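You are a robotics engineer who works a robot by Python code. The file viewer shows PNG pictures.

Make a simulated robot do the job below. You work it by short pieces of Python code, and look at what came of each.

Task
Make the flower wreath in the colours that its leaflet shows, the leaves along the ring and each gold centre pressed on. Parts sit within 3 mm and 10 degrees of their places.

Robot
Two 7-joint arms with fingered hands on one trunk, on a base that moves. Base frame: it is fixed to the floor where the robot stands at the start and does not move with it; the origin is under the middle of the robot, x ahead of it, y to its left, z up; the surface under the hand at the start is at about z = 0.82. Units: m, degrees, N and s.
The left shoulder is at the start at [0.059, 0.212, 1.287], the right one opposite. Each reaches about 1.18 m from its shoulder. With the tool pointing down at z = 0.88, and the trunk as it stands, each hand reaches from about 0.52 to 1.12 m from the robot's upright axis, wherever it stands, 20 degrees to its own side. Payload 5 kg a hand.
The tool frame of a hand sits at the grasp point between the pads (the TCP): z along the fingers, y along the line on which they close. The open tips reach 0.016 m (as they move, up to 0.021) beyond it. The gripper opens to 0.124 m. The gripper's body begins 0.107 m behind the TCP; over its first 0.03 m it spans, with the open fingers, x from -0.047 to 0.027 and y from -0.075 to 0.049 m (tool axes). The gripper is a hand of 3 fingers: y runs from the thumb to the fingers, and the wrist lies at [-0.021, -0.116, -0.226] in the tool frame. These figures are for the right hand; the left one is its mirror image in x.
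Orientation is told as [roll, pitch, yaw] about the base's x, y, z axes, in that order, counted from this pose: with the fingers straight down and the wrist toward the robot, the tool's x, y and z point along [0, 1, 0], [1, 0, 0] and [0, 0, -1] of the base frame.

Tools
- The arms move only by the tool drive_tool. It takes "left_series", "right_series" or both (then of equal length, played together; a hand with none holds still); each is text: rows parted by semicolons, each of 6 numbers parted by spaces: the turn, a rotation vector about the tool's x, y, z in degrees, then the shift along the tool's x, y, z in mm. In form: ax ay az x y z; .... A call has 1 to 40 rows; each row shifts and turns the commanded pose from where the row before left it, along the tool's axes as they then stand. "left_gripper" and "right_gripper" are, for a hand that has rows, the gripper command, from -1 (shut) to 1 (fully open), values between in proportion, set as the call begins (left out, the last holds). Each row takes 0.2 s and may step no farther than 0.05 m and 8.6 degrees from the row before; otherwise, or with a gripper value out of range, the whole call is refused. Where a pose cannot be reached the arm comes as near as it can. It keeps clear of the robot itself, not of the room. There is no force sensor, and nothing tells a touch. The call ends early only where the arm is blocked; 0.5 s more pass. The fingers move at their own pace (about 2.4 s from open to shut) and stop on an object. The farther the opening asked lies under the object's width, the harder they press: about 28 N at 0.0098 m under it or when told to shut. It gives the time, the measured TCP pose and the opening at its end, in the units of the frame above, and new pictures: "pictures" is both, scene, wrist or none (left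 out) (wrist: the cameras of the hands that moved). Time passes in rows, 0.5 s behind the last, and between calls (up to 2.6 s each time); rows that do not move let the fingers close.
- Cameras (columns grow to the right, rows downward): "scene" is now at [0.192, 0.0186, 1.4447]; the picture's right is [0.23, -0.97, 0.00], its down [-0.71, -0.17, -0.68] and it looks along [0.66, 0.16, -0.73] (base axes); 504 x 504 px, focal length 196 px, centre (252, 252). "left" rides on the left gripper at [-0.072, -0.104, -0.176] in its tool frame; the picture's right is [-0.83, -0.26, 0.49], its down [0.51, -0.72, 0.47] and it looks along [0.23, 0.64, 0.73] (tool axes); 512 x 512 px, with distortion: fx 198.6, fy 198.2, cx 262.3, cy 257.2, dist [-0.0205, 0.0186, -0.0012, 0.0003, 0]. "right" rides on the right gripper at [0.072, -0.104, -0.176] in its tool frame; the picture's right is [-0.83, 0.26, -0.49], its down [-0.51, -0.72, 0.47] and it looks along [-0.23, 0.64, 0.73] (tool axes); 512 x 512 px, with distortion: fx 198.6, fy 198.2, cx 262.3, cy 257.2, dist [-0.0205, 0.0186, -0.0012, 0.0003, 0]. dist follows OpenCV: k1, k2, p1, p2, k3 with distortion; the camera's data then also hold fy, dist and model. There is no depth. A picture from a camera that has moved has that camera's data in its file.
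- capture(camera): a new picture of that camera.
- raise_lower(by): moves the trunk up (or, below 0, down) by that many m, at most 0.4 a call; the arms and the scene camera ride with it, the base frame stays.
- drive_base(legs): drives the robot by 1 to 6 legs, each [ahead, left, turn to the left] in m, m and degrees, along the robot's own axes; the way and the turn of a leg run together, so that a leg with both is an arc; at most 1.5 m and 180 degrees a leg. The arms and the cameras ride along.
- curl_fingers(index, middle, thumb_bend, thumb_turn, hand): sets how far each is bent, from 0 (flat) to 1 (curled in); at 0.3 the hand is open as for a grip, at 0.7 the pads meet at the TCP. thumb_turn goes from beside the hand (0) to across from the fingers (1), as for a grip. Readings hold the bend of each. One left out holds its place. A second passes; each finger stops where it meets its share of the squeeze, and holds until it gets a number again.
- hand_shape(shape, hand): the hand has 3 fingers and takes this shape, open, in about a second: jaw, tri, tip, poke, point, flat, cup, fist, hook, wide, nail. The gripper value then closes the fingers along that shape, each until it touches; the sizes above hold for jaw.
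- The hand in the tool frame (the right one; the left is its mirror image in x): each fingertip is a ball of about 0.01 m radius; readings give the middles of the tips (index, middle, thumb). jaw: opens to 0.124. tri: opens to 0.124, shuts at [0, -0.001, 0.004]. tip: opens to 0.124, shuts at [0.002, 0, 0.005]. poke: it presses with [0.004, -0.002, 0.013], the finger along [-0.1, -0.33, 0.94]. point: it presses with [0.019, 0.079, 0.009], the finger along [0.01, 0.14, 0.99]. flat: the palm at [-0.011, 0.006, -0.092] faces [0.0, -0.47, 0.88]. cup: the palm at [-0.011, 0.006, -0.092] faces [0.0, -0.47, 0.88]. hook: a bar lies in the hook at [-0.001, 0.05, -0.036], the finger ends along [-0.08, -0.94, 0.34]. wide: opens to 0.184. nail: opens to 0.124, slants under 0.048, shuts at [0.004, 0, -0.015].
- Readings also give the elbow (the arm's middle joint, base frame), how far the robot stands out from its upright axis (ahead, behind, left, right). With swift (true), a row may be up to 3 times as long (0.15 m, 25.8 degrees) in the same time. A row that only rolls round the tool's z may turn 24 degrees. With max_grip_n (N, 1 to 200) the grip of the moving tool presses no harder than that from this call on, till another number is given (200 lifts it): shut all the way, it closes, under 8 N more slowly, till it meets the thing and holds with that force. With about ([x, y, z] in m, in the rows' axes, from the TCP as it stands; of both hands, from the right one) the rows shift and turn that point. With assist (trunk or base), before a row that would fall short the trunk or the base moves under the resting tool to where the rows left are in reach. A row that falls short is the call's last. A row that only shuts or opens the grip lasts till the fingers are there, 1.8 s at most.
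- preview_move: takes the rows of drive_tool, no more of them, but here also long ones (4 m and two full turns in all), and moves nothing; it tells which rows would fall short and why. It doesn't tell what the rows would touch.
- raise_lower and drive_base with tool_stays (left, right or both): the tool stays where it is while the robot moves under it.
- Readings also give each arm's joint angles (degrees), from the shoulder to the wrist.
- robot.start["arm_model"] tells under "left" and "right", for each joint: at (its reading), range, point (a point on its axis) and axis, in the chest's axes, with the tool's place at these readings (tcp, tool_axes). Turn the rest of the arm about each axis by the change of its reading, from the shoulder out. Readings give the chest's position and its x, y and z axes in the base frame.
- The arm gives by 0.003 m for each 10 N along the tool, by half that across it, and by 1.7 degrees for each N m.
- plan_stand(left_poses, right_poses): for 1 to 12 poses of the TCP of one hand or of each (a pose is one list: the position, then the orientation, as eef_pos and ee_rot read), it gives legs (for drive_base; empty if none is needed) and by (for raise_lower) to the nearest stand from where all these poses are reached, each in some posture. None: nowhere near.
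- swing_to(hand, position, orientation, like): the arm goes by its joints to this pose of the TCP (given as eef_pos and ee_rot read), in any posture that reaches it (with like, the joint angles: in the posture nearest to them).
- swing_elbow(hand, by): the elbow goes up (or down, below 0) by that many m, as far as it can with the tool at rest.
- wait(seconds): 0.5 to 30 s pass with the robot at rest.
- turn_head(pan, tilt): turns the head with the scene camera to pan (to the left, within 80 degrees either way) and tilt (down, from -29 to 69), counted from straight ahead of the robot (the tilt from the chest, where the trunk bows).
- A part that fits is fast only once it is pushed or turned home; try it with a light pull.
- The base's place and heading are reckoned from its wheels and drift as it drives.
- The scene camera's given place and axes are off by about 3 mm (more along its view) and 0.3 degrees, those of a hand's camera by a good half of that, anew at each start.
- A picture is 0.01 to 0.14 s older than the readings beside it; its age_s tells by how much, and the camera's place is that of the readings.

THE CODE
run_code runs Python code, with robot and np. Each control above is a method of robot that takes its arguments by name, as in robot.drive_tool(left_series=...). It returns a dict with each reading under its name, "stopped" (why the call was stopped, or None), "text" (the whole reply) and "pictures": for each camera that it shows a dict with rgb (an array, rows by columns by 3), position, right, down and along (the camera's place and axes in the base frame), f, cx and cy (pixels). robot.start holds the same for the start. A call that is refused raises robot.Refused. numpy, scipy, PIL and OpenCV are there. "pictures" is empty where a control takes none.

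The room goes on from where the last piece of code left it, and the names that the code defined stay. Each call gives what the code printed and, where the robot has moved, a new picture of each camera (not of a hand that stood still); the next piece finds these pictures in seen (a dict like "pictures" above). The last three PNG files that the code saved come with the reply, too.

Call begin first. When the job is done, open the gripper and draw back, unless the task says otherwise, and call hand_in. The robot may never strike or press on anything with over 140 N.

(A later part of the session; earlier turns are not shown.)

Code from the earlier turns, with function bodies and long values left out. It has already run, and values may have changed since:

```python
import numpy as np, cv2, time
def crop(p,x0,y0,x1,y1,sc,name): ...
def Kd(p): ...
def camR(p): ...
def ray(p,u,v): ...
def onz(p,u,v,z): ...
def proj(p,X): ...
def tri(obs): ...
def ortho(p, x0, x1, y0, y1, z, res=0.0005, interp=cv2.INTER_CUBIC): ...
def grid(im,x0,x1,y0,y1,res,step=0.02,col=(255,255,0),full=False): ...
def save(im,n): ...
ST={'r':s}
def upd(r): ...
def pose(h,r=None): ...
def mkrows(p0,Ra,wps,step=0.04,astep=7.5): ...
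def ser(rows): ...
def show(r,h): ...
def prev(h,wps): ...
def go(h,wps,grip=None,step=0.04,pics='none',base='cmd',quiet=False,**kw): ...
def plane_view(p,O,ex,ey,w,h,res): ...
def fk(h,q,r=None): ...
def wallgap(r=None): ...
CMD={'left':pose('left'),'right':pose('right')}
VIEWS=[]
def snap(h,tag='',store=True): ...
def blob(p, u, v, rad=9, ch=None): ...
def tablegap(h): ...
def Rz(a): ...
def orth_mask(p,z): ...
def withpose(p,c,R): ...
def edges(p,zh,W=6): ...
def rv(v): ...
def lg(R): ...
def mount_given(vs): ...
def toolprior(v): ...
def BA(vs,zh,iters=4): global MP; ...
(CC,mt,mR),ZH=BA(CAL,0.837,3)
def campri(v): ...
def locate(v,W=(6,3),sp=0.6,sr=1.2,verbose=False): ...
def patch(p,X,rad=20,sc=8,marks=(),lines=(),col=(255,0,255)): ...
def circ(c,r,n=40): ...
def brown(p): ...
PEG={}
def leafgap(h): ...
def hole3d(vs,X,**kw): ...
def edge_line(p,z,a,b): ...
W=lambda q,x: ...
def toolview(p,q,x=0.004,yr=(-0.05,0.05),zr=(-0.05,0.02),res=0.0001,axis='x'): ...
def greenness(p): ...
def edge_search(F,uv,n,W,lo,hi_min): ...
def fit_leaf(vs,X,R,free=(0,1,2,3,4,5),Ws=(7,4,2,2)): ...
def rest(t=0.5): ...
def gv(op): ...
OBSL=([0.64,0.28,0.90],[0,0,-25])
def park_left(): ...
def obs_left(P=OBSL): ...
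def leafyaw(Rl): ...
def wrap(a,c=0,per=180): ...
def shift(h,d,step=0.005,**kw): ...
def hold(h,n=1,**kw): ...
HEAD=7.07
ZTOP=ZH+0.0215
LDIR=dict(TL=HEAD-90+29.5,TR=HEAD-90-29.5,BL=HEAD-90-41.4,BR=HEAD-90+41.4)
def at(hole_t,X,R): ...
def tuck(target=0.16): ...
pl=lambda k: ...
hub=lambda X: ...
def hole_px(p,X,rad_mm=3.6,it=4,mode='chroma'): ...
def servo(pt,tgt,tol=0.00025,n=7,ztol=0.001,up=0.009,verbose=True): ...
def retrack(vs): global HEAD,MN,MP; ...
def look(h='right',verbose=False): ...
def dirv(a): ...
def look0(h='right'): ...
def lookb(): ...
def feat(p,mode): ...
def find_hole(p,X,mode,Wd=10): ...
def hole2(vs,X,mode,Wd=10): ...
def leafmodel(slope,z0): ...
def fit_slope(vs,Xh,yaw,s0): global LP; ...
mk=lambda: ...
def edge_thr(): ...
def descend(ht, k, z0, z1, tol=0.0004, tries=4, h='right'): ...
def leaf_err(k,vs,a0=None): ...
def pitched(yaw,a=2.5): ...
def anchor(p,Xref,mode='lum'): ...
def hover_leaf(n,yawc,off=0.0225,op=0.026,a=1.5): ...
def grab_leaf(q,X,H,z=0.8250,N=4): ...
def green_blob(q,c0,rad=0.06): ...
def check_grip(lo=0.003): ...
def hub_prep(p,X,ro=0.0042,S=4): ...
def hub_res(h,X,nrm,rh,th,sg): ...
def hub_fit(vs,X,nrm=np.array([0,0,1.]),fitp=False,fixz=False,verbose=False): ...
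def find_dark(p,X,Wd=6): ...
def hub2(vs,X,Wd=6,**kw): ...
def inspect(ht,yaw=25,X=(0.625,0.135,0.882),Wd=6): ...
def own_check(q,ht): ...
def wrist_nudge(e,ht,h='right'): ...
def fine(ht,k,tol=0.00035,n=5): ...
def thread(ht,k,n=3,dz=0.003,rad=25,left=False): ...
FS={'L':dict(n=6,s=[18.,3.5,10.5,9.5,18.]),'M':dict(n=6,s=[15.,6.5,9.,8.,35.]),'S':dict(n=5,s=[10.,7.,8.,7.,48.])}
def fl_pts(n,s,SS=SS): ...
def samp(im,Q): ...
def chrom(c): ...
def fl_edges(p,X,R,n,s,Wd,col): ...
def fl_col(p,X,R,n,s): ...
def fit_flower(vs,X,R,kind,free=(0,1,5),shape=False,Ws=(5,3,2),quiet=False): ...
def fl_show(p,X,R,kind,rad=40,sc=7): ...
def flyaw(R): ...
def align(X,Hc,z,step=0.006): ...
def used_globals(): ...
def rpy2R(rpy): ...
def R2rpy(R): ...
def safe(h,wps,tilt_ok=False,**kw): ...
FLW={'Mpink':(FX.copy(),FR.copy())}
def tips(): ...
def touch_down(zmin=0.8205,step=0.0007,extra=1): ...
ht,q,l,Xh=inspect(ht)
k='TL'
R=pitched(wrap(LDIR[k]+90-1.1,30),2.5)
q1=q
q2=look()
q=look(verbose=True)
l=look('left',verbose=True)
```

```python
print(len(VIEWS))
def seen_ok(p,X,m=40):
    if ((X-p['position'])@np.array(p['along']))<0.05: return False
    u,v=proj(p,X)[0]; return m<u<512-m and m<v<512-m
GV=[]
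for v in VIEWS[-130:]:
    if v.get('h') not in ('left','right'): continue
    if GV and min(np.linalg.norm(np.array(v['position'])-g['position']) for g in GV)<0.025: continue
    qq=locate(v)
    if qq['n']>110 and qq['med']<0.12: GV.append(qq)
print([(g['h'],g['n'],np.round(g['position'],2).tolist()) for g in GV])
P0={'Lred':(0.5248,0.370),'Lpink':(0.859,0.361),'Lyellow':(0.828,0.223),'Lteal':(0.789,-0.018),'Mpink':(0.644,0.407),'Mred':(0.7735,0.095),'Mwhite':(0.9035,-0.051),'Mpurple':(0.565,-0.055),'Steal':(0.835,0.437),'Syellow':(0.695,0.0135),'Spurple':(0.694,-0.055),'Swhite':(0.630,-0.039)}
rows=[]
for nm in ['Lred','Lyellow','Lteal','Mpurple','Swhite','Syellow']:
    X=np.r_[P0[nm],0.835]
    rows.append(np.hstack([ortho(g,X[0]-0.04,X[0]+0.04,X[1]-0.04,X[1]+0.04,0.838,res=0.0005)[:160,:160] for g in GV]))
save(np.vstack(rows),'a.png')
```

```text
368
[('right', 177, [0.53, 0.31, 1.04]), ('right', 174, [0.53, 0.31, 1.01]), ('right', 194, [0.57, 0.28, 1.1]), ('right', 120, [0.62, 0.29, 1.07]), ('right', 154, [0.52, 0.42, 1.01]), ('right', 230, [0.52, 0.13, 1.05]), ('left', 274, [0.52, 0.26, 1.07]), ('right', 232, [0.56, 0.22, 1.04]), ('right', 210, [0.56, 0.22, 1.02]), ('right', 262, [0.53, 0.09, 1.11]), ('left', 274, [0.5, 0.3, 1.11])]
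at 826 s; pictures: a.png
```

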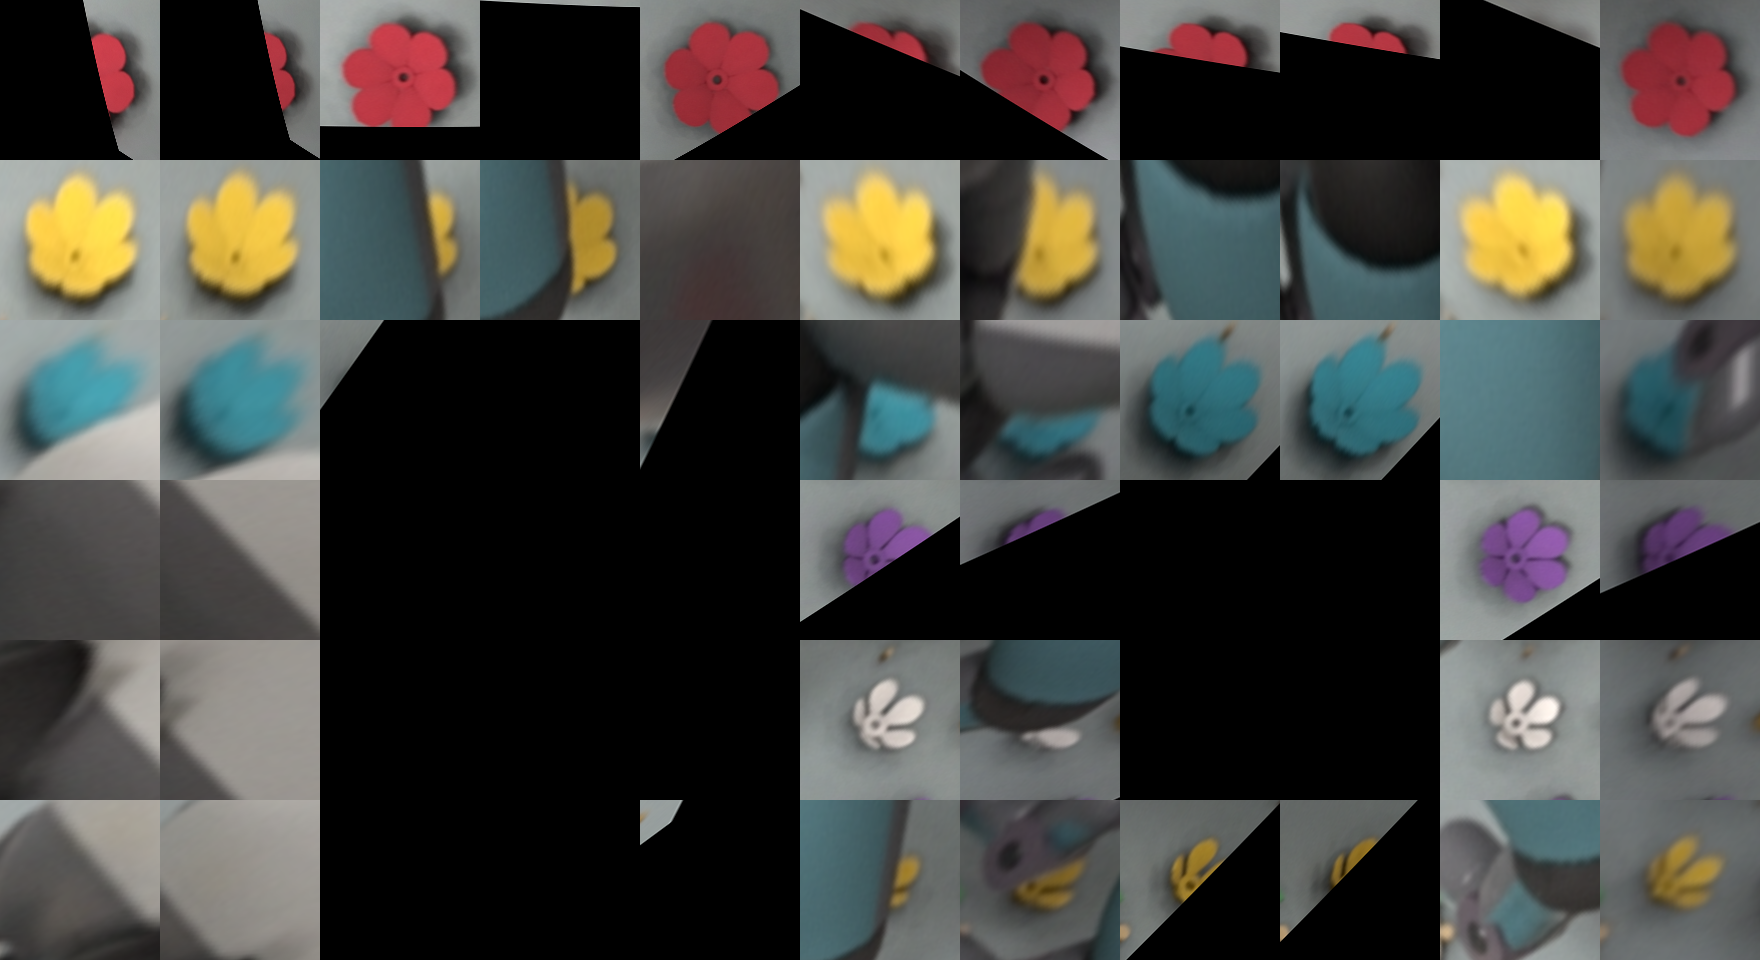

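```python
def best_yaw(vs,X,kind):
    n=FS[kind]['n']; s=FS[kind]['s']; best=None
    for a in np.arange(0,360/n,3.):
        Ra=Rz(a); sc=0
        for p in vs:
            c=fl_col(p,X,Ra,n,s); e=fl_edges(p,X,Ra,n,s,3,c)
            if len(e): 
                r=((proj(p,X+fl_pts(n,s)[0][e[:,0].astype(int)]@Ra.T)-e[:,1:3])*e[:,3:5]).sum(1); sc+=np.exp(-r*r/2).sum()
        if best is None or sc>best[0]: best=(sc,a)
    return Rz(best[1])
vs=[GV[i] for i in (2,4,6,10)]; X=hub2(vs,np.r_[P0['Lred'],0.834],5,verbose=True); hub_fit(vs,X,fitp=True)
FS['L']['s']=[18.,4,10.5,10.,20.]
Rr=best_yaw(vs,X,'L'); X,Rr=fit_flower(vs,X,Rr,'L',free=(5,),shape=True,Ws=(6,5,3,2)); fit_flower(vs,X,Rr,'L',free=range(6)); FLW['Lred']=(X,Rr)
ims=[fl_show(p,X,Rr,'L',55,4) for p in vs]
vs=[GV[i] for i in (0,5,9,10)]; Xy=np.r_[P0['Lyellow'],X[2]]; Ry=best_yaw(vs,Xy,'L'); FLW['Lyellow']=fit_flower(vs,Xy,Ry,'L',free=range(6))
ims2=[fl_show(p,*FLW['Lyellow'],'L',22,10) for p in vs]
vs=[GV[i] for i in (5,9,10)]; Xs=hub2(vs,np.r_[P0['Swhite'],0.834],4,verbose=True)
Rs=best_yaw(vs,Xs,'S'); Xs,Rs=fit_flower(vs,Xs,Rs,'S',free=(5,),shape=True,Ws=(4,3,3,2)); fit_flower(vs,Xs,Rs,'S',free=range(6)); FLW['Swhite']=(Xs,Rs)
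ims3=[fl_show(p,Xs,Rs,'S',22,10) for p in vs]; ims3.append(ims3[0]*0)
save(np.vstack([np.hstack(ims),np.hstack(ims2),np.hstack(ims3)]),'a.png')
```

```text
seed residual [array([-0.79, -0.31]), array([ 0.43, -1.11]), array([0.19, 0.05]), array([ 0.25, -0.43])]
hub [525.22 370.29 833.35] rms 2.2  [[-74.0, -61.0, 107.0], [-58.0, -36.0, 87.0], [-74.0, -49.0, 82.0], [-80.0, -23.0, 79.0]]
hub [525.24 370.29 833.38] rms 1.8 [0.0023 0.0038 0.8895] [[-70.0, -63.0, 109.0], [-52.0, -37.0, 88.0], [-69.0, -49.0, 84.0], [-72.0, -24.0, 81.0]]
flower [525.22 370.29 833.35] rpy [ 0.   0.  14.8] [48, 50, 42, 66] 0.2 [18.83  3.77 10.23 10.66 18.81]
flower [525.25 370.22 833.31] rpy [-0.4  0.4 14.8] [48, 50, 42, 66] 0.18 
flower [828.25 223.35 832.55] rpy [-0.4 -0.9  5. ] [64, 65, 65, 66] 0.15 
  seed residual [array([ 1.33, -1.96]), array([ 1.04, -1.43]), array([3.24, 0.89])]
hub [627.86 -36.32 838.56] rms 5.3  [[-72.0, -142.0, 193.0], [-160.0, -76.0, 206.0], [37.0, -63.0, 127.0]]
flower [627.86 -36.32 838.56] rpy [0.  0.  2.3] [53, 54, 35] 0.29 [11.77  4.43  6.31  6.05 39.61]
flower [630.46 -39.58 834.18] rpy [-2.4 -1.4  2.4] [54, 52, 53] 0.25
at 826 s; pictures: a.png
```

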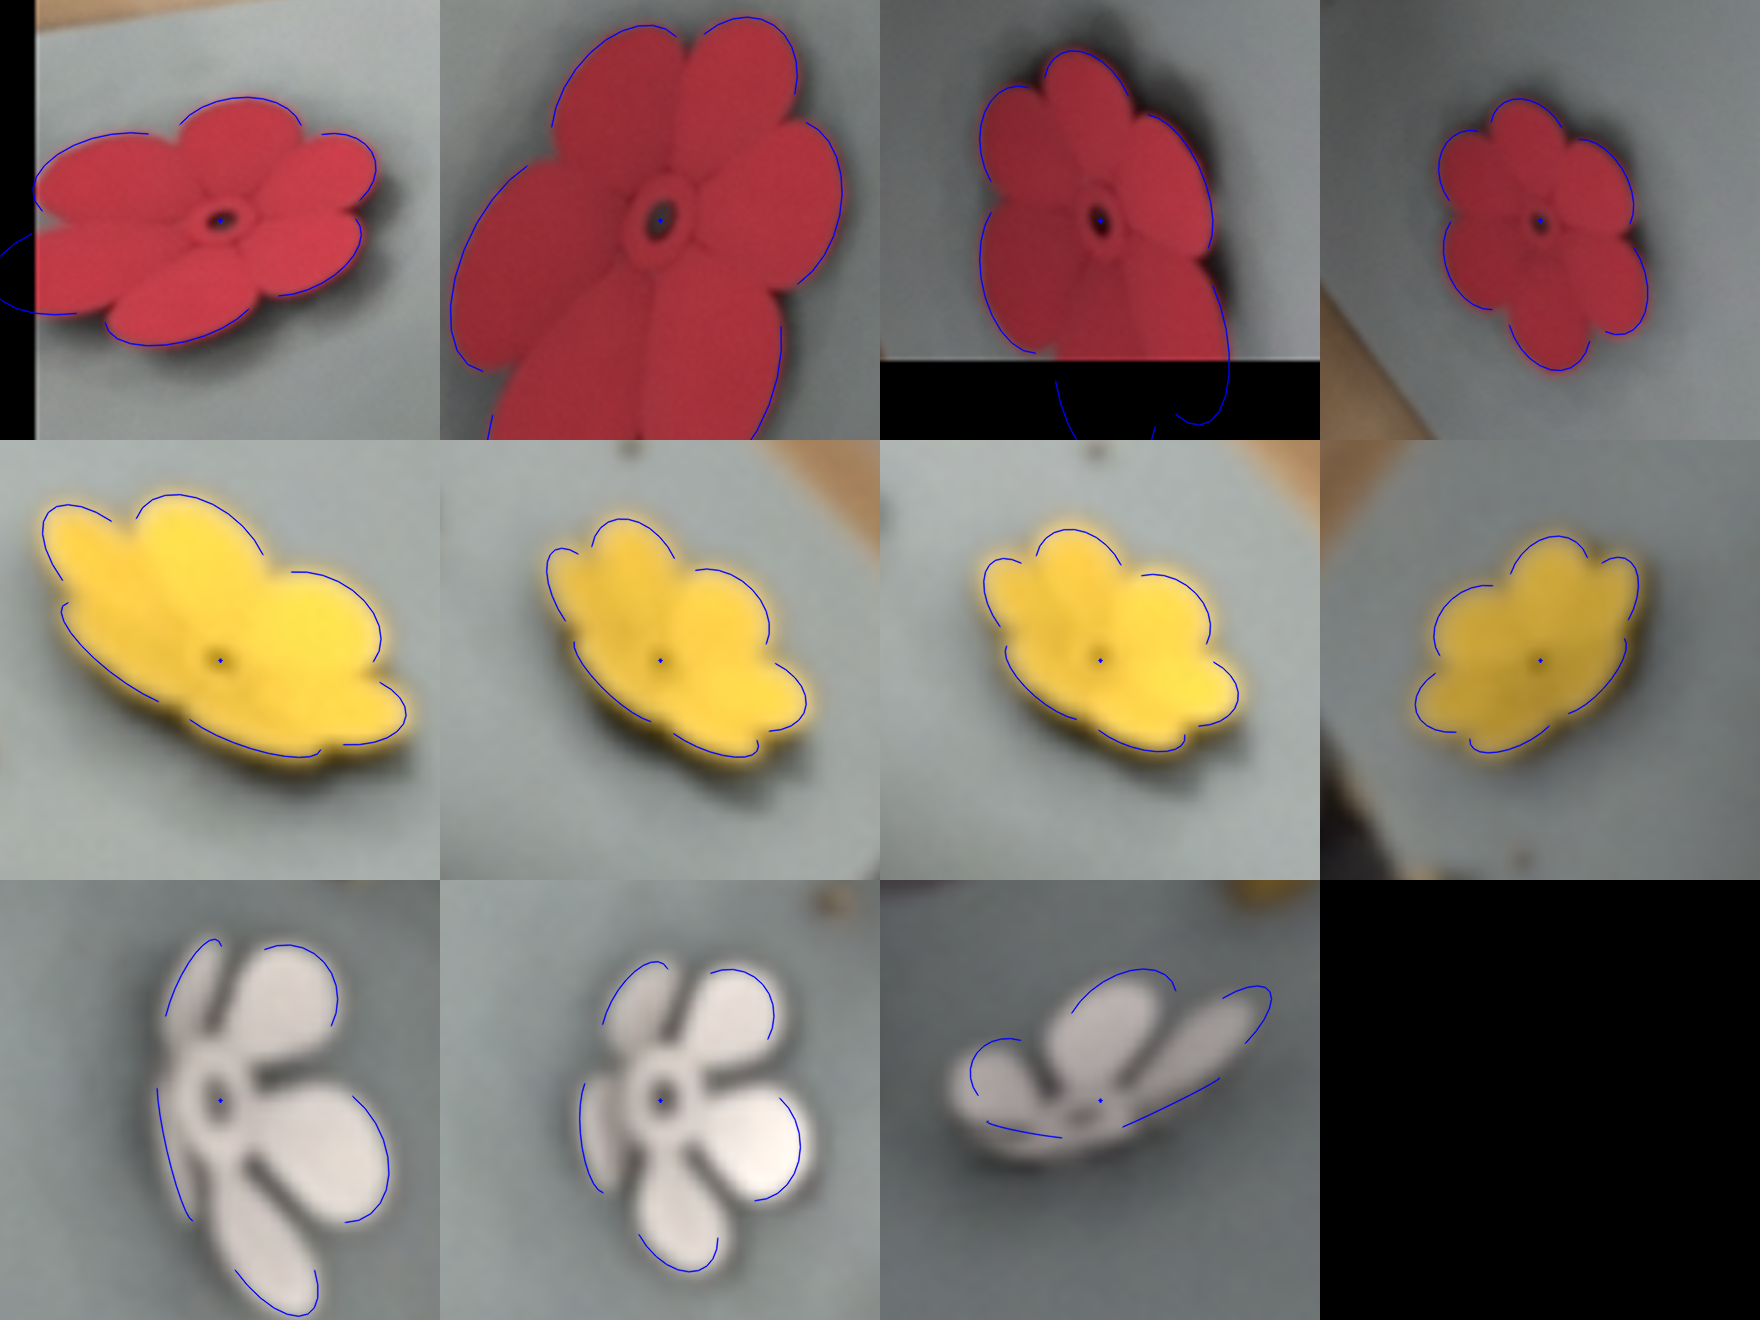

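```python
vs=[GV[i] for i in (5,9,10)]; Xs=hub_fit(vs,[0.6305,-0.0396,0.8335],verbose=True)
Xs,Rs=fit_flower(vs,Xs,Rs,'S',free=(5,),shape=True,Ws=(3,3,2)); fit_flower(vs,Xs,Rs,'S',free=range(6)); FLW['Swhite']=(Xs,Rs)
ims3=[fl_show(p,Xs,Rs,'S',22,10) for p in vs]
vs=[GV[i] for i in (4,7,9)]; Xm=hub_fit(vs,[0.6438,0.4075,0.8335],verbose=True)
FS['M']['s'][1]+=2.0
Xm,Rm=fit_flower(vs,Xm,FLW['Mpink'][1],'M',free=(5,),shape=True,Ws=(3,3,2)); fit_flower(vs,Xm,Rm,'M',free=range(6)); FLW['Mpink']=(Xm,Rm)
ims=[fl_show(p,Xm,Rm,'M',27,8)[:432,:432] for p in vs]
vs=[GV[i] for i in (7,8)]; Xt=np.r_[P0['Lteal'],0.8333]; FLW['Lteal']=fit_flower(vs,Xt,best_yaw(vs,Xt,'L'),'L')
vs=[GV[i] for i in (0,5,9)]; Xt=np.r_[P0['Lpink'],0.8333]; FLW['Lpink']=fit_flower(vs,Xt,best_yaw(vs,Xt,'L'),'L')
save(np.vstack([np.hstack([i[:432,:432] for i in ims3]),np.hstack(ims)]),'a.png')
print(FS)
```

```text
hub [630.16 -39.36 833.83] rms 3.2  [[-105.0, -40.0, 195.0], [-77.0, -149.0, 204.0], [-43.0, -63.0, 144.0]]
flower [630.16 -39.36 833.83] rpy [0. 0. 3.] [54, 51, 52] 0.25 [11.63  4.69  6.84  6.34 36.4 ]
flower [630.36 -39.54 833.6 ] rpy [-0.9 -0.3  2.7] [55, 52, 52] 0.25 
hub [644.22 404.82 835.24] rms 4.5  [[73.0, -4.0, 116.0], [-115.0, -141.0, 170.0], [-112.0, 20.0, 147.0]]
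flower [644.22 404.82 835.24] rpy [ 0.   0.  -3.5] [18, 65, 64] 0.16 [15.55  4.66  7.78  7.96 24.88]
flower [644.12 404.69 835.42] rpy [ 0.7 -0.  -3.6] [19, 65, 64] 0.14 
flower [788.56 -18.2  833.3 ] rpy [ 0.  0. 56.] [64, 64] 0.17 
flower [860.65 362.74 833.3 ] rpy [ 0.   0.  25.1] [58, 11, 63] 0.21 
{'L': {'n': 6, 's': [18.833699273048037, 3.7741421497398613, 10.234364100425367, 10.655967342748117, 18.805492615179265]}, 'M': {'n': 6, 's': [15.54716731230777, 4.662071159886834, 7.77720017934074, 7.961154089813922, 24.87620692959159]}, 'S': {'n': 5, 's': [11.630325427489627, 4.690995130170253, 6.844087629860915, 6.338596746165529, 36.400225423895264]}}
at 826 s; pictures: a.png
```

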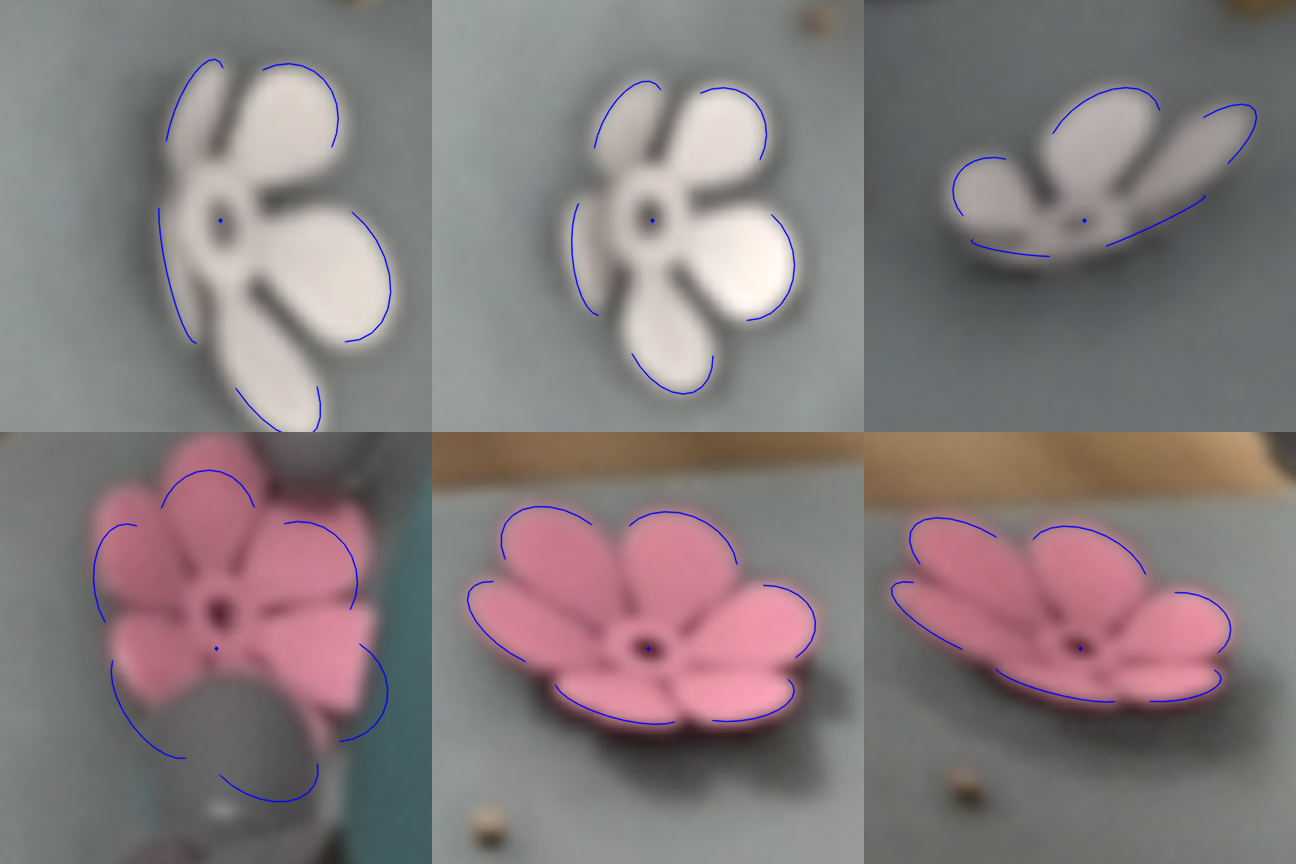

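```python
vs=[GV[i] for i in (7,9)]; Xm=hub_fit(vs,[0.6438,0.4075,0.8335],fixz=True,verbose=True)
Xm,Rm=fit_flower(vs,Xm,FLW['Mpink'][1],'M',free=(5,),shape=True,Ws=(3,2)); FLW['Mpink']=(Xm,Rm)
ZHUB=0.8333
def notch_yaw(Rf,kind,yc):
    n=FS[kind]['n']; per=360/n; a=flyaw(Rf)+per/2
    return yc+((a-yc+per/2)%per-per/2)
def hover_flower(nm,yc,op,z,a=2.0,Hxy=(0.0048,-0.0005),flip=False):
    kind=nm[0]; X,Rf=FLW[nm]; X=np.r_[X[:2],ZHUB]; Hh=np.r_[Hxy,-0.008]
    ny=lambda Rf:notch_yaw(Rf,kind,yc+180*flip)-180*flip
    Rt=pitched(ny(Rf),a)
    safe('right',[(np.r_[(X-Rt@Hh)[:2],0.895],Rt)],grip=gv(op)); rest(0.6)
    q=lookb(); X1,Rf=fit_flower([q],X,Rf,kind)
    if np.linalg.norm(X1-X)>0.006: raise RuntimeError('flower moved')
    X=X1; Rt=pitched(ny(Rf),a)
    safe('right',[(np.r_[(X-Rt@Hh)[:2],0.860],Rt,0.015)],quiet=True); rest(0.6)
    q=lookb(); X,Rf=fit_flower([q],X,Rf,kind); ims=[fl_show(q,X,Rf,kind,55,5)]
    for zz,st in ((0.846,0.006),(0.838,0.004),(z,0.003)):
        d=X-W(q,Hh); shift('right',[d[0],d[1],zz-q['TP'][2]],st); rest()
        q=lookb(); X,Rf=fit_flower([q],X,Rf,kind,quiet=True); print(q['n'],'hub in tool',(q['TR'].T@(X-q['TP'])*1000).round(1),'z',round(q['TP'][2],4),'yaw diff',round(ny(Rf)-R2rpy(q['TR'])[2],1),ST['r']['right_opening'])
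    FLW[nm]=(X,Rf); ims.append(fl_show(q,X,Rf,kind,55,5)); print(tips().round(1).tolist())
    return q,ims
def close_flower(nm,N=3,ims=None):
    kind=nm[0]; X,Rf=FLW[nm]
    hold('right',1,right_gripper=-1,max_grip_n=N); rest(2.0); print('shut',tips().round(1).tolist(),ST['r']['right_opening'])
    qb=lookb(); Xb,Rb=fit_flower([qb],X,Rf,kind,free=(0,1,3,4,5)); h=qb['TR'].T@(Xb-qb['TP'])
    shift('right',[0,0,0.024],0.006); rest(1.5); qc=lookb(); print('up',tips().round(1).tolist(),ST['r']['right_opening'])
    Xc,Rc=fit_flower([qc],W(qc,h),Rb,kind,free=(0,1,3,4,5)); h2=qc['TR'].T@(Xc-qc['TP']); print((h*1000).round(1),(h2*1000).round(1))
    save(np.hstack((ims or [])[-1:]+[fl_show(qb,Xb,Rb,kind,55,5),fl_show(qc,Xc,Rc,kind,55,5)]),'a.png')
    return h2,qc['TR'].T@Rc
park_left()
q,ims=hover_flower('Lyellow',35,0.048,0.8275); save(np.hstack(ims),'a.png')
```

```text
hub [644.99 406.68 833.5 ] rms 2.0  [[-98.0, -186.0, 169.0], [-113.0, 43.0, 146.0]]
flower [644.99 406.68 833.5 ] rpy [ 0.   0.  -3.4] [65, 64] 0.17 [15.61  4.49  7.92  8.1  25.3 ]
left at [0.4608, 0.4983, 1.1701] [0.2, -0.2, -0.2] op 0.0233 j [124.1, 64.6, -86.7, 132.9, 69.9, -79.3, 63.2] gaps 0.139 0.466 0.127
right at [0.829, 0.2189, 0.8914] [0.0, -2.1, 34.9] op 0.0482 j [67.8, 12.7, -20.2, 71.9, 32.8, -73.2, -11.8] gaps 0.241 0.089 0.271
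flower [828.7  223.58 833.3 ] rpy [-0.4 -0.9  4.7] [55] 0.07 
flower [828.61 222.99 833.3 ] rpy [-0.4 -0.9  4.9] [53] 0.05 
0 hub in tool [ 3.6 -3.  12.2] z 0.8456 yaw diff 0.5 0.0482
0 hub in tool [ 4.8 -0.3  5.8] z 0.8391 yaw diff 0.3 0.0482
0 hub in tool [ 4.9 -0.5 -6.1] z 0.8273 yaw diff 0.9 0.0482
[[2.5, 33.9, -14.8], [3.2, -35.6, -16.9]]
at 842 s; pictures: scene, right, left, a.png
```

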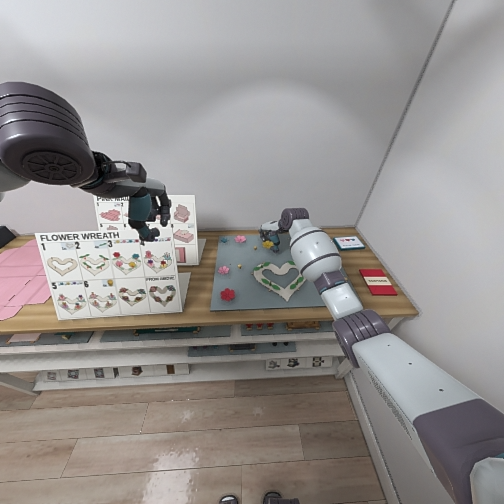

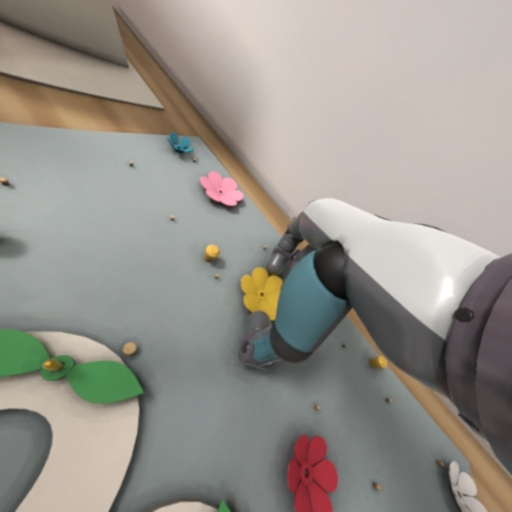

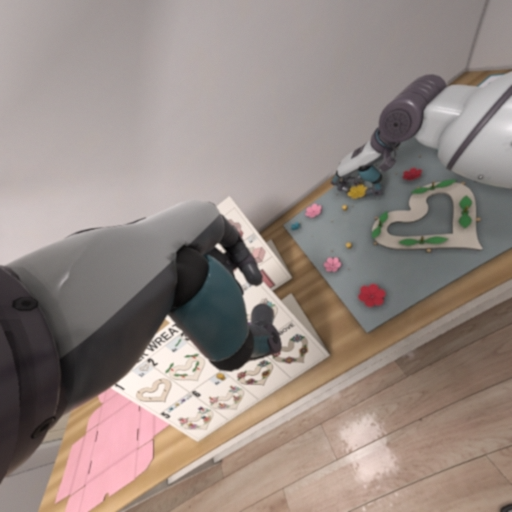

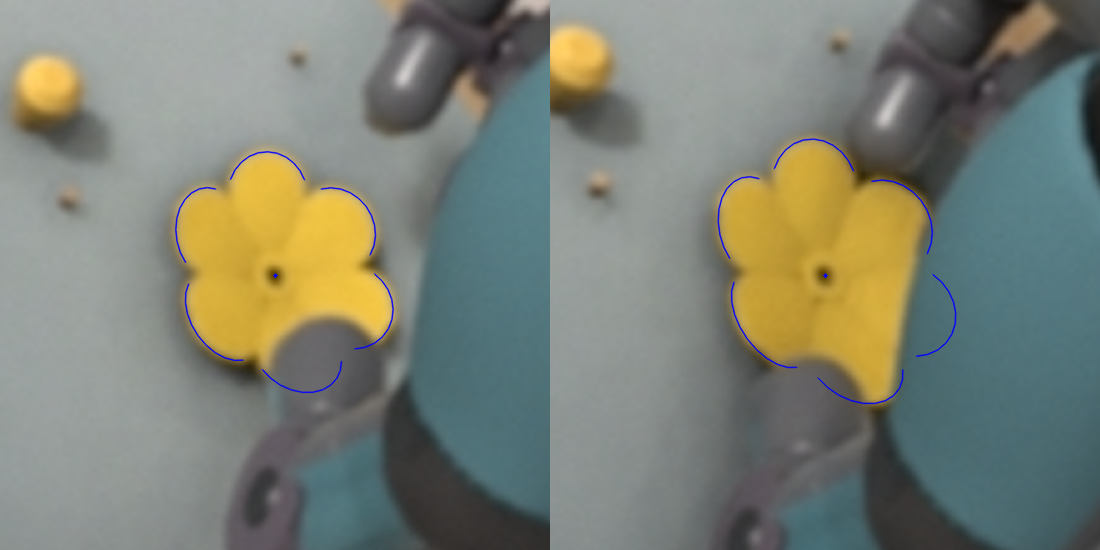

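```python
ht,Rin=close_flower('Lyellow',ims=ims); check_grip(0.02)
def inspect_fl(ht,Rin,kind,yaw=10,X=(0.635,0.135,0.885),a=2.0):
    Rt=pitched(yaw,a); p=CMD['right'][0]
    safe('right',[(np.r_[p[:2],max(p[2],0.89)],CMD['right'][1],0.012),(at(ht,np.r_[X[:2],0.897],Rt),Rt,0.025)],quiet=True); check_grip(0.008)
    if np.linalg.norm(CMD['left'][0]-OBSL[0])>0.01: obs_left()
    safe('right',[(at(ht,X,Rt),Rt,0.012)],quiet=True); rest(0.8); hs=[]; ho=[]
    for i in range(2):
        q=look(); l=look('left')
        Xo,Ro=fit_flower([q,l],W(q,ht),q['TR']@Rin,kind,free=range(6))
        Xh=hub_fit([q,l],Xo,nrm=Ro[:,2],verbose=True); hs.append(q['TR'].T@(Xh-q['TP'])); ho.append(q['TR'].T@(Xo-q['TP']))
        print(q['n'],l['n'],'hole in tool',(hs[-1]*1000).round(2),'outline',(ho[-1]*1000).round(2))
    save(np.hstack([fl_show(p,Xo,Ro,kind,45,7) for p in (q,l)]),'b.png'); print('opening',ST['r']['right_opening'])
    return np.mean(hs,0),np.mean(ho,0),q['TR'].T@Ro
hh,ho,Rin=inspect_fl(ht,Rin,'L')
```

```text
shut [[2.7, 30.4, -14.0], [2.8, -30.7, -16.0]] 0.0402
flower [830.49 224.37 833.3 ] rpy [-6.9  6.1  5. ] [48] 0.14 
up [[2.7, 30.4, -14.0], [2.8, -30.7, -16.0]] 0.0401
flower [832.01 224.59 856.86] rpy [-8.   6.   4.1] [47] 0.13 
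[ 4.4  2.5 -5.5] [ 4.4  2.1 -5.5]
left at [0.6379, 0.2802, 0.8985] [0.0, -0.1, -24.9] op 0.0233 j [104.5, 31.6, -99.1, 100.8, 51.6, -51.5, 51.6] gaps 0.173 0.2 0.059
flower [634.67 133.22 884.51] rpy [ -8.2   5.4 -20.4] [48, 60] 0.26 
hub [634.02 133.95 885.38] rms 0.9  [[-47.0, -41.0, 98.0], [-29.0, -16.0, 77.0]]
201 221 hole in tool [ 4.38  2.84 -4.76] outline [ 3.54  3.32 -3.87]
flower [634.5  133.34 884.64] rpy [ -8.2   5.6 -20.4] [48, 61] 0.27 
hub [634.03 133.97 885.47] rms 0.9  [[-48.0, -50.0, 107.0], [-28.0, -16.0, 76.0]]
204 221 hole in tool [ 4.4   2.85 -4.87] outline [ 3.69  3.17 -4.03]
opening 0.0401
at 860 s; pictures: scene, right, left, a.png, b.png
```

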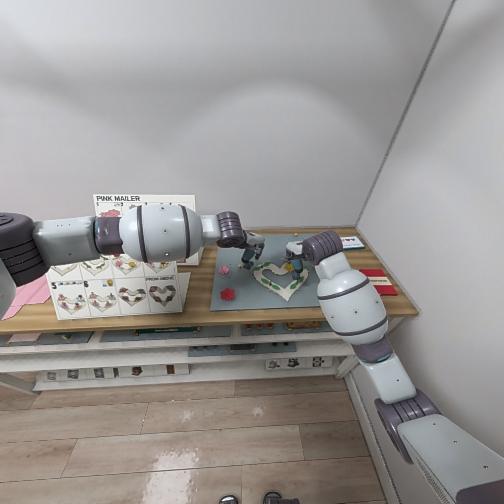

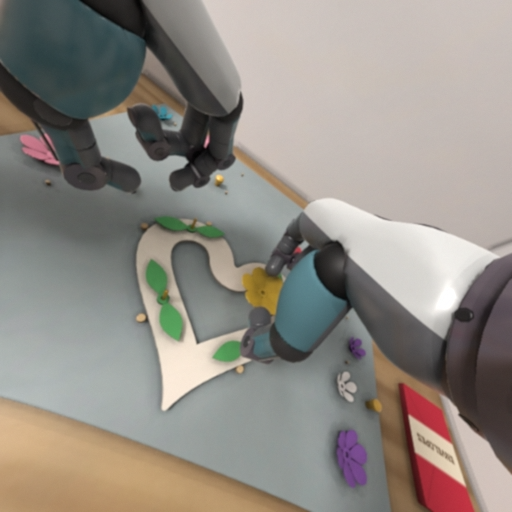

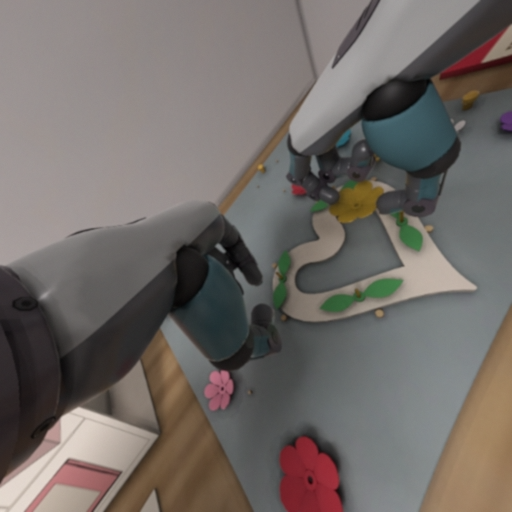

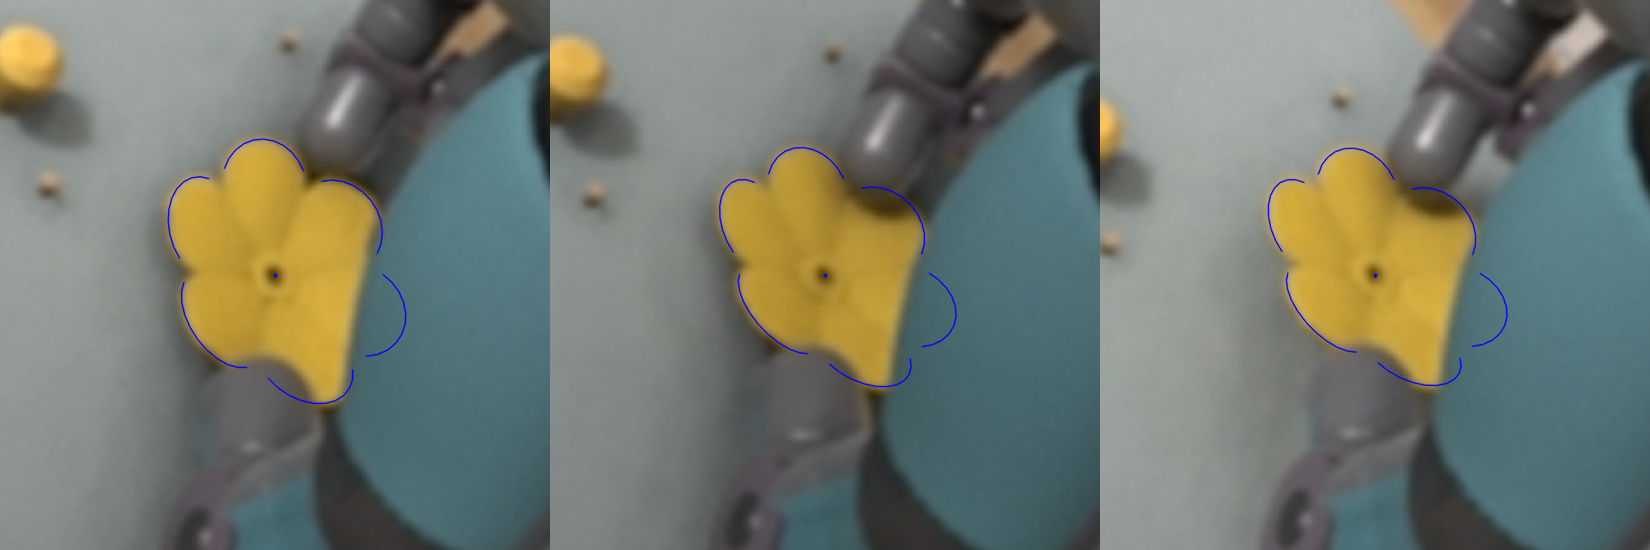

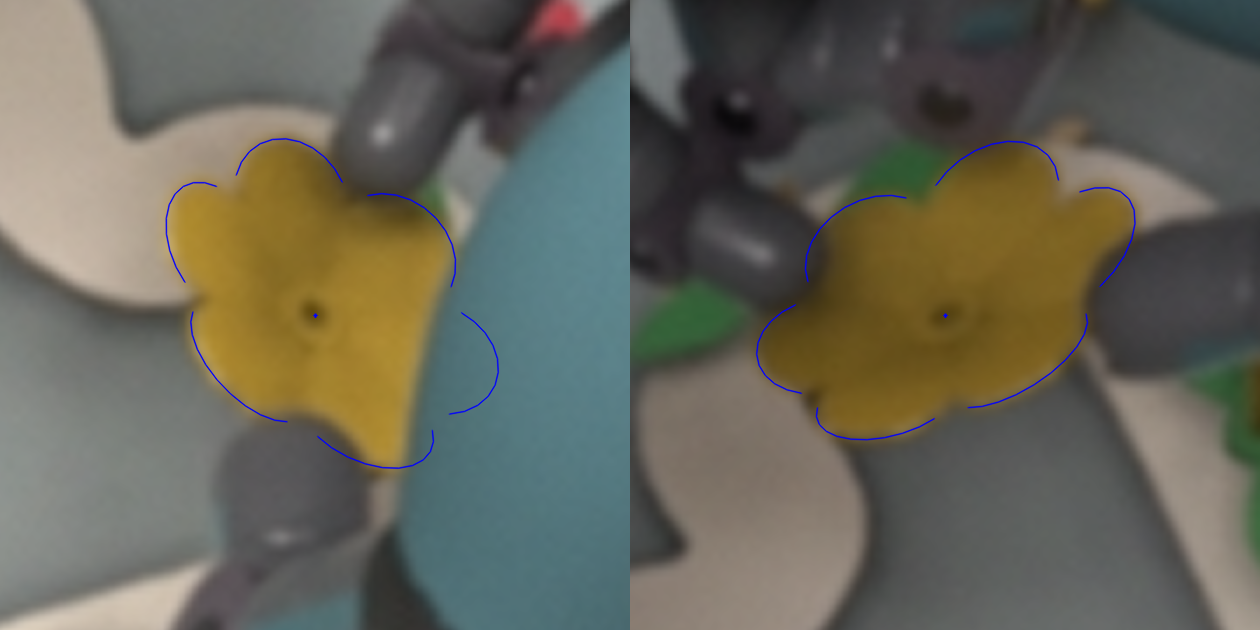

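```python
STACK={k:0 for k in PEG}   # flowers on each peg
RIM={1:(0.0295,0.0135),2:(0.0235,0.0175),3:(0.018,0.0215)}
def top_at(P,skip=None):
    z=np.full(len(P),ZH+0.007)
    for k in PEG:
        r=np.linalg.norm(P[:,:2]-PEG[k][:2],axis=1)
        for lv in range(1,min(STACK[k],3)+1): z=np.where(r<RIM[lv][0],np.maximum(z,ZH+RIM[lv][1]),z)
        if k!=skip: z=np.where(r<0.008,np.maximum(z,ZTOP+(0.009 if STACK[k]>3 else 0)),z)
    return z
def finger_gap(TP,TR,op,skip=None):
    P=[]; g=op/2+0.010
    for s in (1,-1):
        zc=-0.014 if s>0 else -0.0162
        for dy in np.arange(-0.008,0.042,0.003):
            for dx in np.arange(-0.012,0.0121,0.003):
                if dy<0:
                    rr=np.hypot(dx,dy)
                    if rr>0.010: continue
                    z=zc+np.sqrt(max(0.0105**2-rr**2,0))
                else:
                    z=zc+0.0105-dy*0.12-(0.012-np.sqrt(max(0.012**2-dx**2,0)))*0.7
                P.append([0.004+dx,s*(g+dy)-0.001,z])
    P=TP+np.array(P)@TR.T; d=P[:,2]-top_at(P,skip); return d.min()
def level_R(Rin,kind,yc,petal):
    per=360/FS[kind]['n']; best=None
    for j in range(-8,9):
        Rt=Rz(petal+per*j)@Rin.T; e=abs(R2rpy(Rt)[2]-yc)
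        if best is None or e<best[0]: best=(e,Rt)
    return best[1]
PETAL={'L':lambda:HEAD-90,'M':lambda:HEAD,'S':lambda:HEAD+180}
def over_peg(k,hh,Rin,kind,yc=8,Rt=None):
    Rt=level_R(Rin,kind,yc,PETAL[kind]()) if Rt is None else Rt
    hb=hh-0.002*Rin[:,2]; print('hand',R2rpy(Rt).round(1),'finger gap at hub 17/14/11:',[round(1000*finger_gap(at(hh,np.r_[PEG[k][:2],ZH+z],Rt),Rt,o,k),1) for z in (0.017,0.014,0.011) for o in (ST['r']['right_opening']+0.008,)])
    if PEG[k][1]>0.18 and CMD['left'][0][2]<1.1: park_left()
    safe('right',[(at(hb,np.r_[PEG[k][:2],ZTOP+0.022],Rt),Rt,0.02)]); rest(0.6)
    q,ok=descend(hb,k,ZTOP+0.012,ZTOP+0.0028,tries=1)
    Xo=hub_fit([q],W(q,hh),nrm=q['TR']@Rin[:,2],fixz=True); d=Xo-W(q,hh); print('  hole seen vs model',(d*1000).round(2))
    q,e=fine(hb,k,tol=0.0003); Xo=hub_fit([q],W(q,hh),nrm=q['TR']@Rin[:,2],fixz=True); d=Xo-W(q,hh); print('  hole seen vs model',(d*1000).round(2),ST['r']['right_opening'])
    return q,e,np.linalg.norm(d)
k='BR'
q,e,d=over_peg(k,hh,Rin,'L')
l=look('left'); Xh=hub_fit([q,l],W(q,hh),verbose=True); print((Xh-PEG[k])*1000,(W(q,hh)-PEG[k])*1000)
save(np.hstack([patch(p,W(q,hh),45,7,marks=[W(q,hh)]) for p in (q,l)]),'a.png')
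```

```text
hand [  4.4 -11.    7.9] finger gap at hub 17/14/11: [np.float64(0.6), np.float64(-2.4), np.float64(-5.4)]
right at [0.5981, 0.1013, 0.8758] [4.3, -11.0, 7.8] op 0.0401 j [31.8, 22.6, -9.3, 121.3, 15.2, -77.2, 20.7] gaps 0.154 0.125 0.35
[[-0.2, 0.1, 32.1], [-0.0, 0.1, 30.3], [-0.2, 0.6, 28.7], [-0.0, -0.4, 26.7], [-0.1, -0.4, 24.2]]
  hole seen vs model [ 0.04 -0.07  0.  ]
fine [[-0.14, -0.36, 24.25], [-0.16, -0.36, 24.3], [-0.16, -0.34, 24.31], [0.49, 0.47, 23.78], [0.52, 0.43, 24.93], [-0.36, -0.59, 25.05]]
  hole seen vs model [ 0.25 -0.04  0.  ] 0.0401
hub [601.11 107.09 862.35] rms 1.5  [[-71.0, -67.0, 117.0], [-40.0, -57.0, 88.0]]
[ 0.38240216  0.62114147 27.20835369] [ 0.35839058  0.59844224 27.05194262]
at 873 s; pictures: scene, right, a.png
```

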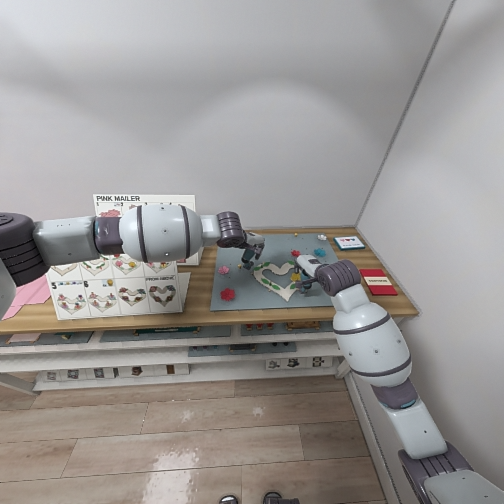

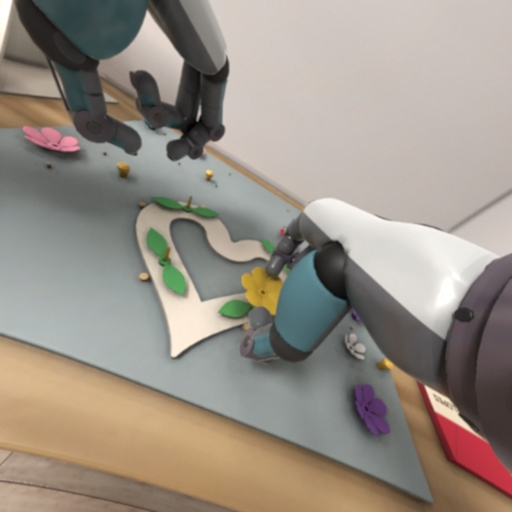

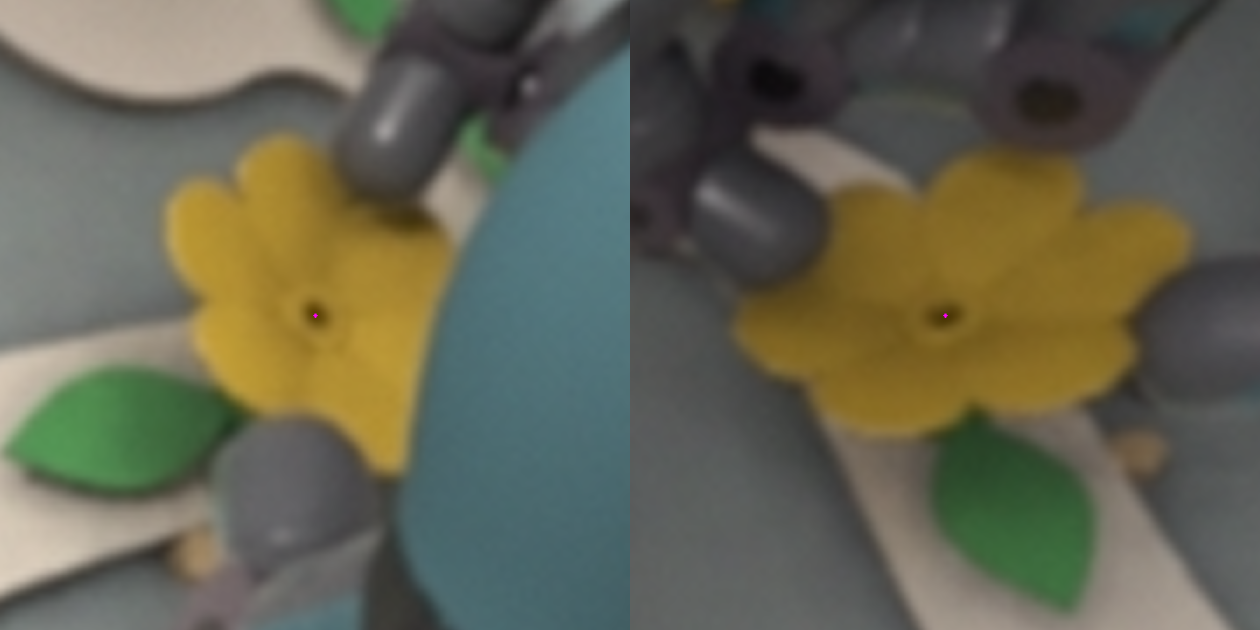

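```python
def top_at(P,skip=None):
    z=np.full(len(P),ZH+0.002)
    for k in PEG:
        d=P[:,:2]-PEG[k][:2]; r=np.linalg.norm(d,axis=1); u=Rz(LDIR[k])[:2,:2]; dl=np.abs(d@u)
        z=np.where((dl[:,0]<0.046)&(dl[:,1]<0.012),np.maximum(z,ZH+0.0065),z)
        for lv in range(1,min(STACK[k],3)+1): z=np.where(r<RIM[lv][0],np.maximum(z,ZH+RIM[lv][1]),z)
        if k!=skip: z=np.where(r<0.008,np.maximum(z,ZTOP+(0.009 if STACK[k]>3 else 0)),z)
    return z
def home_in(hb,k,z1,tol=0.00045,tries=8,up=0.004):
    # bring tool point hb to height z1 over the peg, arriving from above with a small sideways error
    for t in range(tries):
        log=[]
        for i in range(14):
            q=look(); X=W(q,hb); e=PEG[k][:2]-X[:2]; log.append(np.r_[e*1000,(X[2]-ZH)*1000].round(1).tolist())
            if X[2]<z1+0.0006: break
            g=0.55 if np.linalg.norm(e)>0.00025 else 0
            shift('right',np.r_[g*e,-min(0.0012,X[2]-z1)],0.002); rest()
        print(log)
        if np.linalg.norm(e)<tol: return q,True
        shift('right',np.r_[0.5*e,up+0.002],0.003); shift('right',[0,0,-0.002],0.002); rest()
    return q,False
def thread_fl(hh,Rin,kind,k,zs=(0.0215,0.019,0.0165),left=False):
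    ims=[]; out=[]
    for z in zs:
        q=look(); dz=ZH+z-W(q,hh)[2]; shift('right',[0,0,dz],0.0012); rest(); q=look()
        Xo,Ro=fit_flower([q],W(q,hh),q['TR']@Rin,kind,free=(0,1),quiet=True,Ws=(3,2)); d=(Xo-W(q,hh))*1000
        print('model-peg',((W(q,hh)-PEG[k])*1000).round(2),'outline-model',d.round(2),ST['r']['right_opening']); out.append(d)
        vs=[q]+([look('left')] if left else [])
        ims.append(np.vstack([patch(p,W(q,hh),20,11,marks=[np.r_[PEG[k][:2],ZTOP]]) for p in vs]))
    save(np.hstack(ims),'a.png'); return q
hb=hh-0.002*Rin[:,2]
q,ok=home_in(hb,k,ZTOP+0.0018)
if ok: q=thread_fl(hh,Rin,'L',k,left=True)
```

```text
[[-0.4, -0.6, 25.1], [-0.4, 0.2, 24.1], [-0.2, 0.1, 22.9]]
model-peg [ 1.000e-02 -1.300e-01  2.125e+01] outline-model [ 0.23 -0.02  0.  ] 0.0401
model-peg [-0.   -0.15 19.98] outline-model [ 0.21 -0.04  0.  ] 0.0401
model-peg [ 0.17 -0.06 15.96] outline-model [ 0.25 -0.04  0.  ] 0.0401
at 879 s; pictures: scene, right, a.png
```

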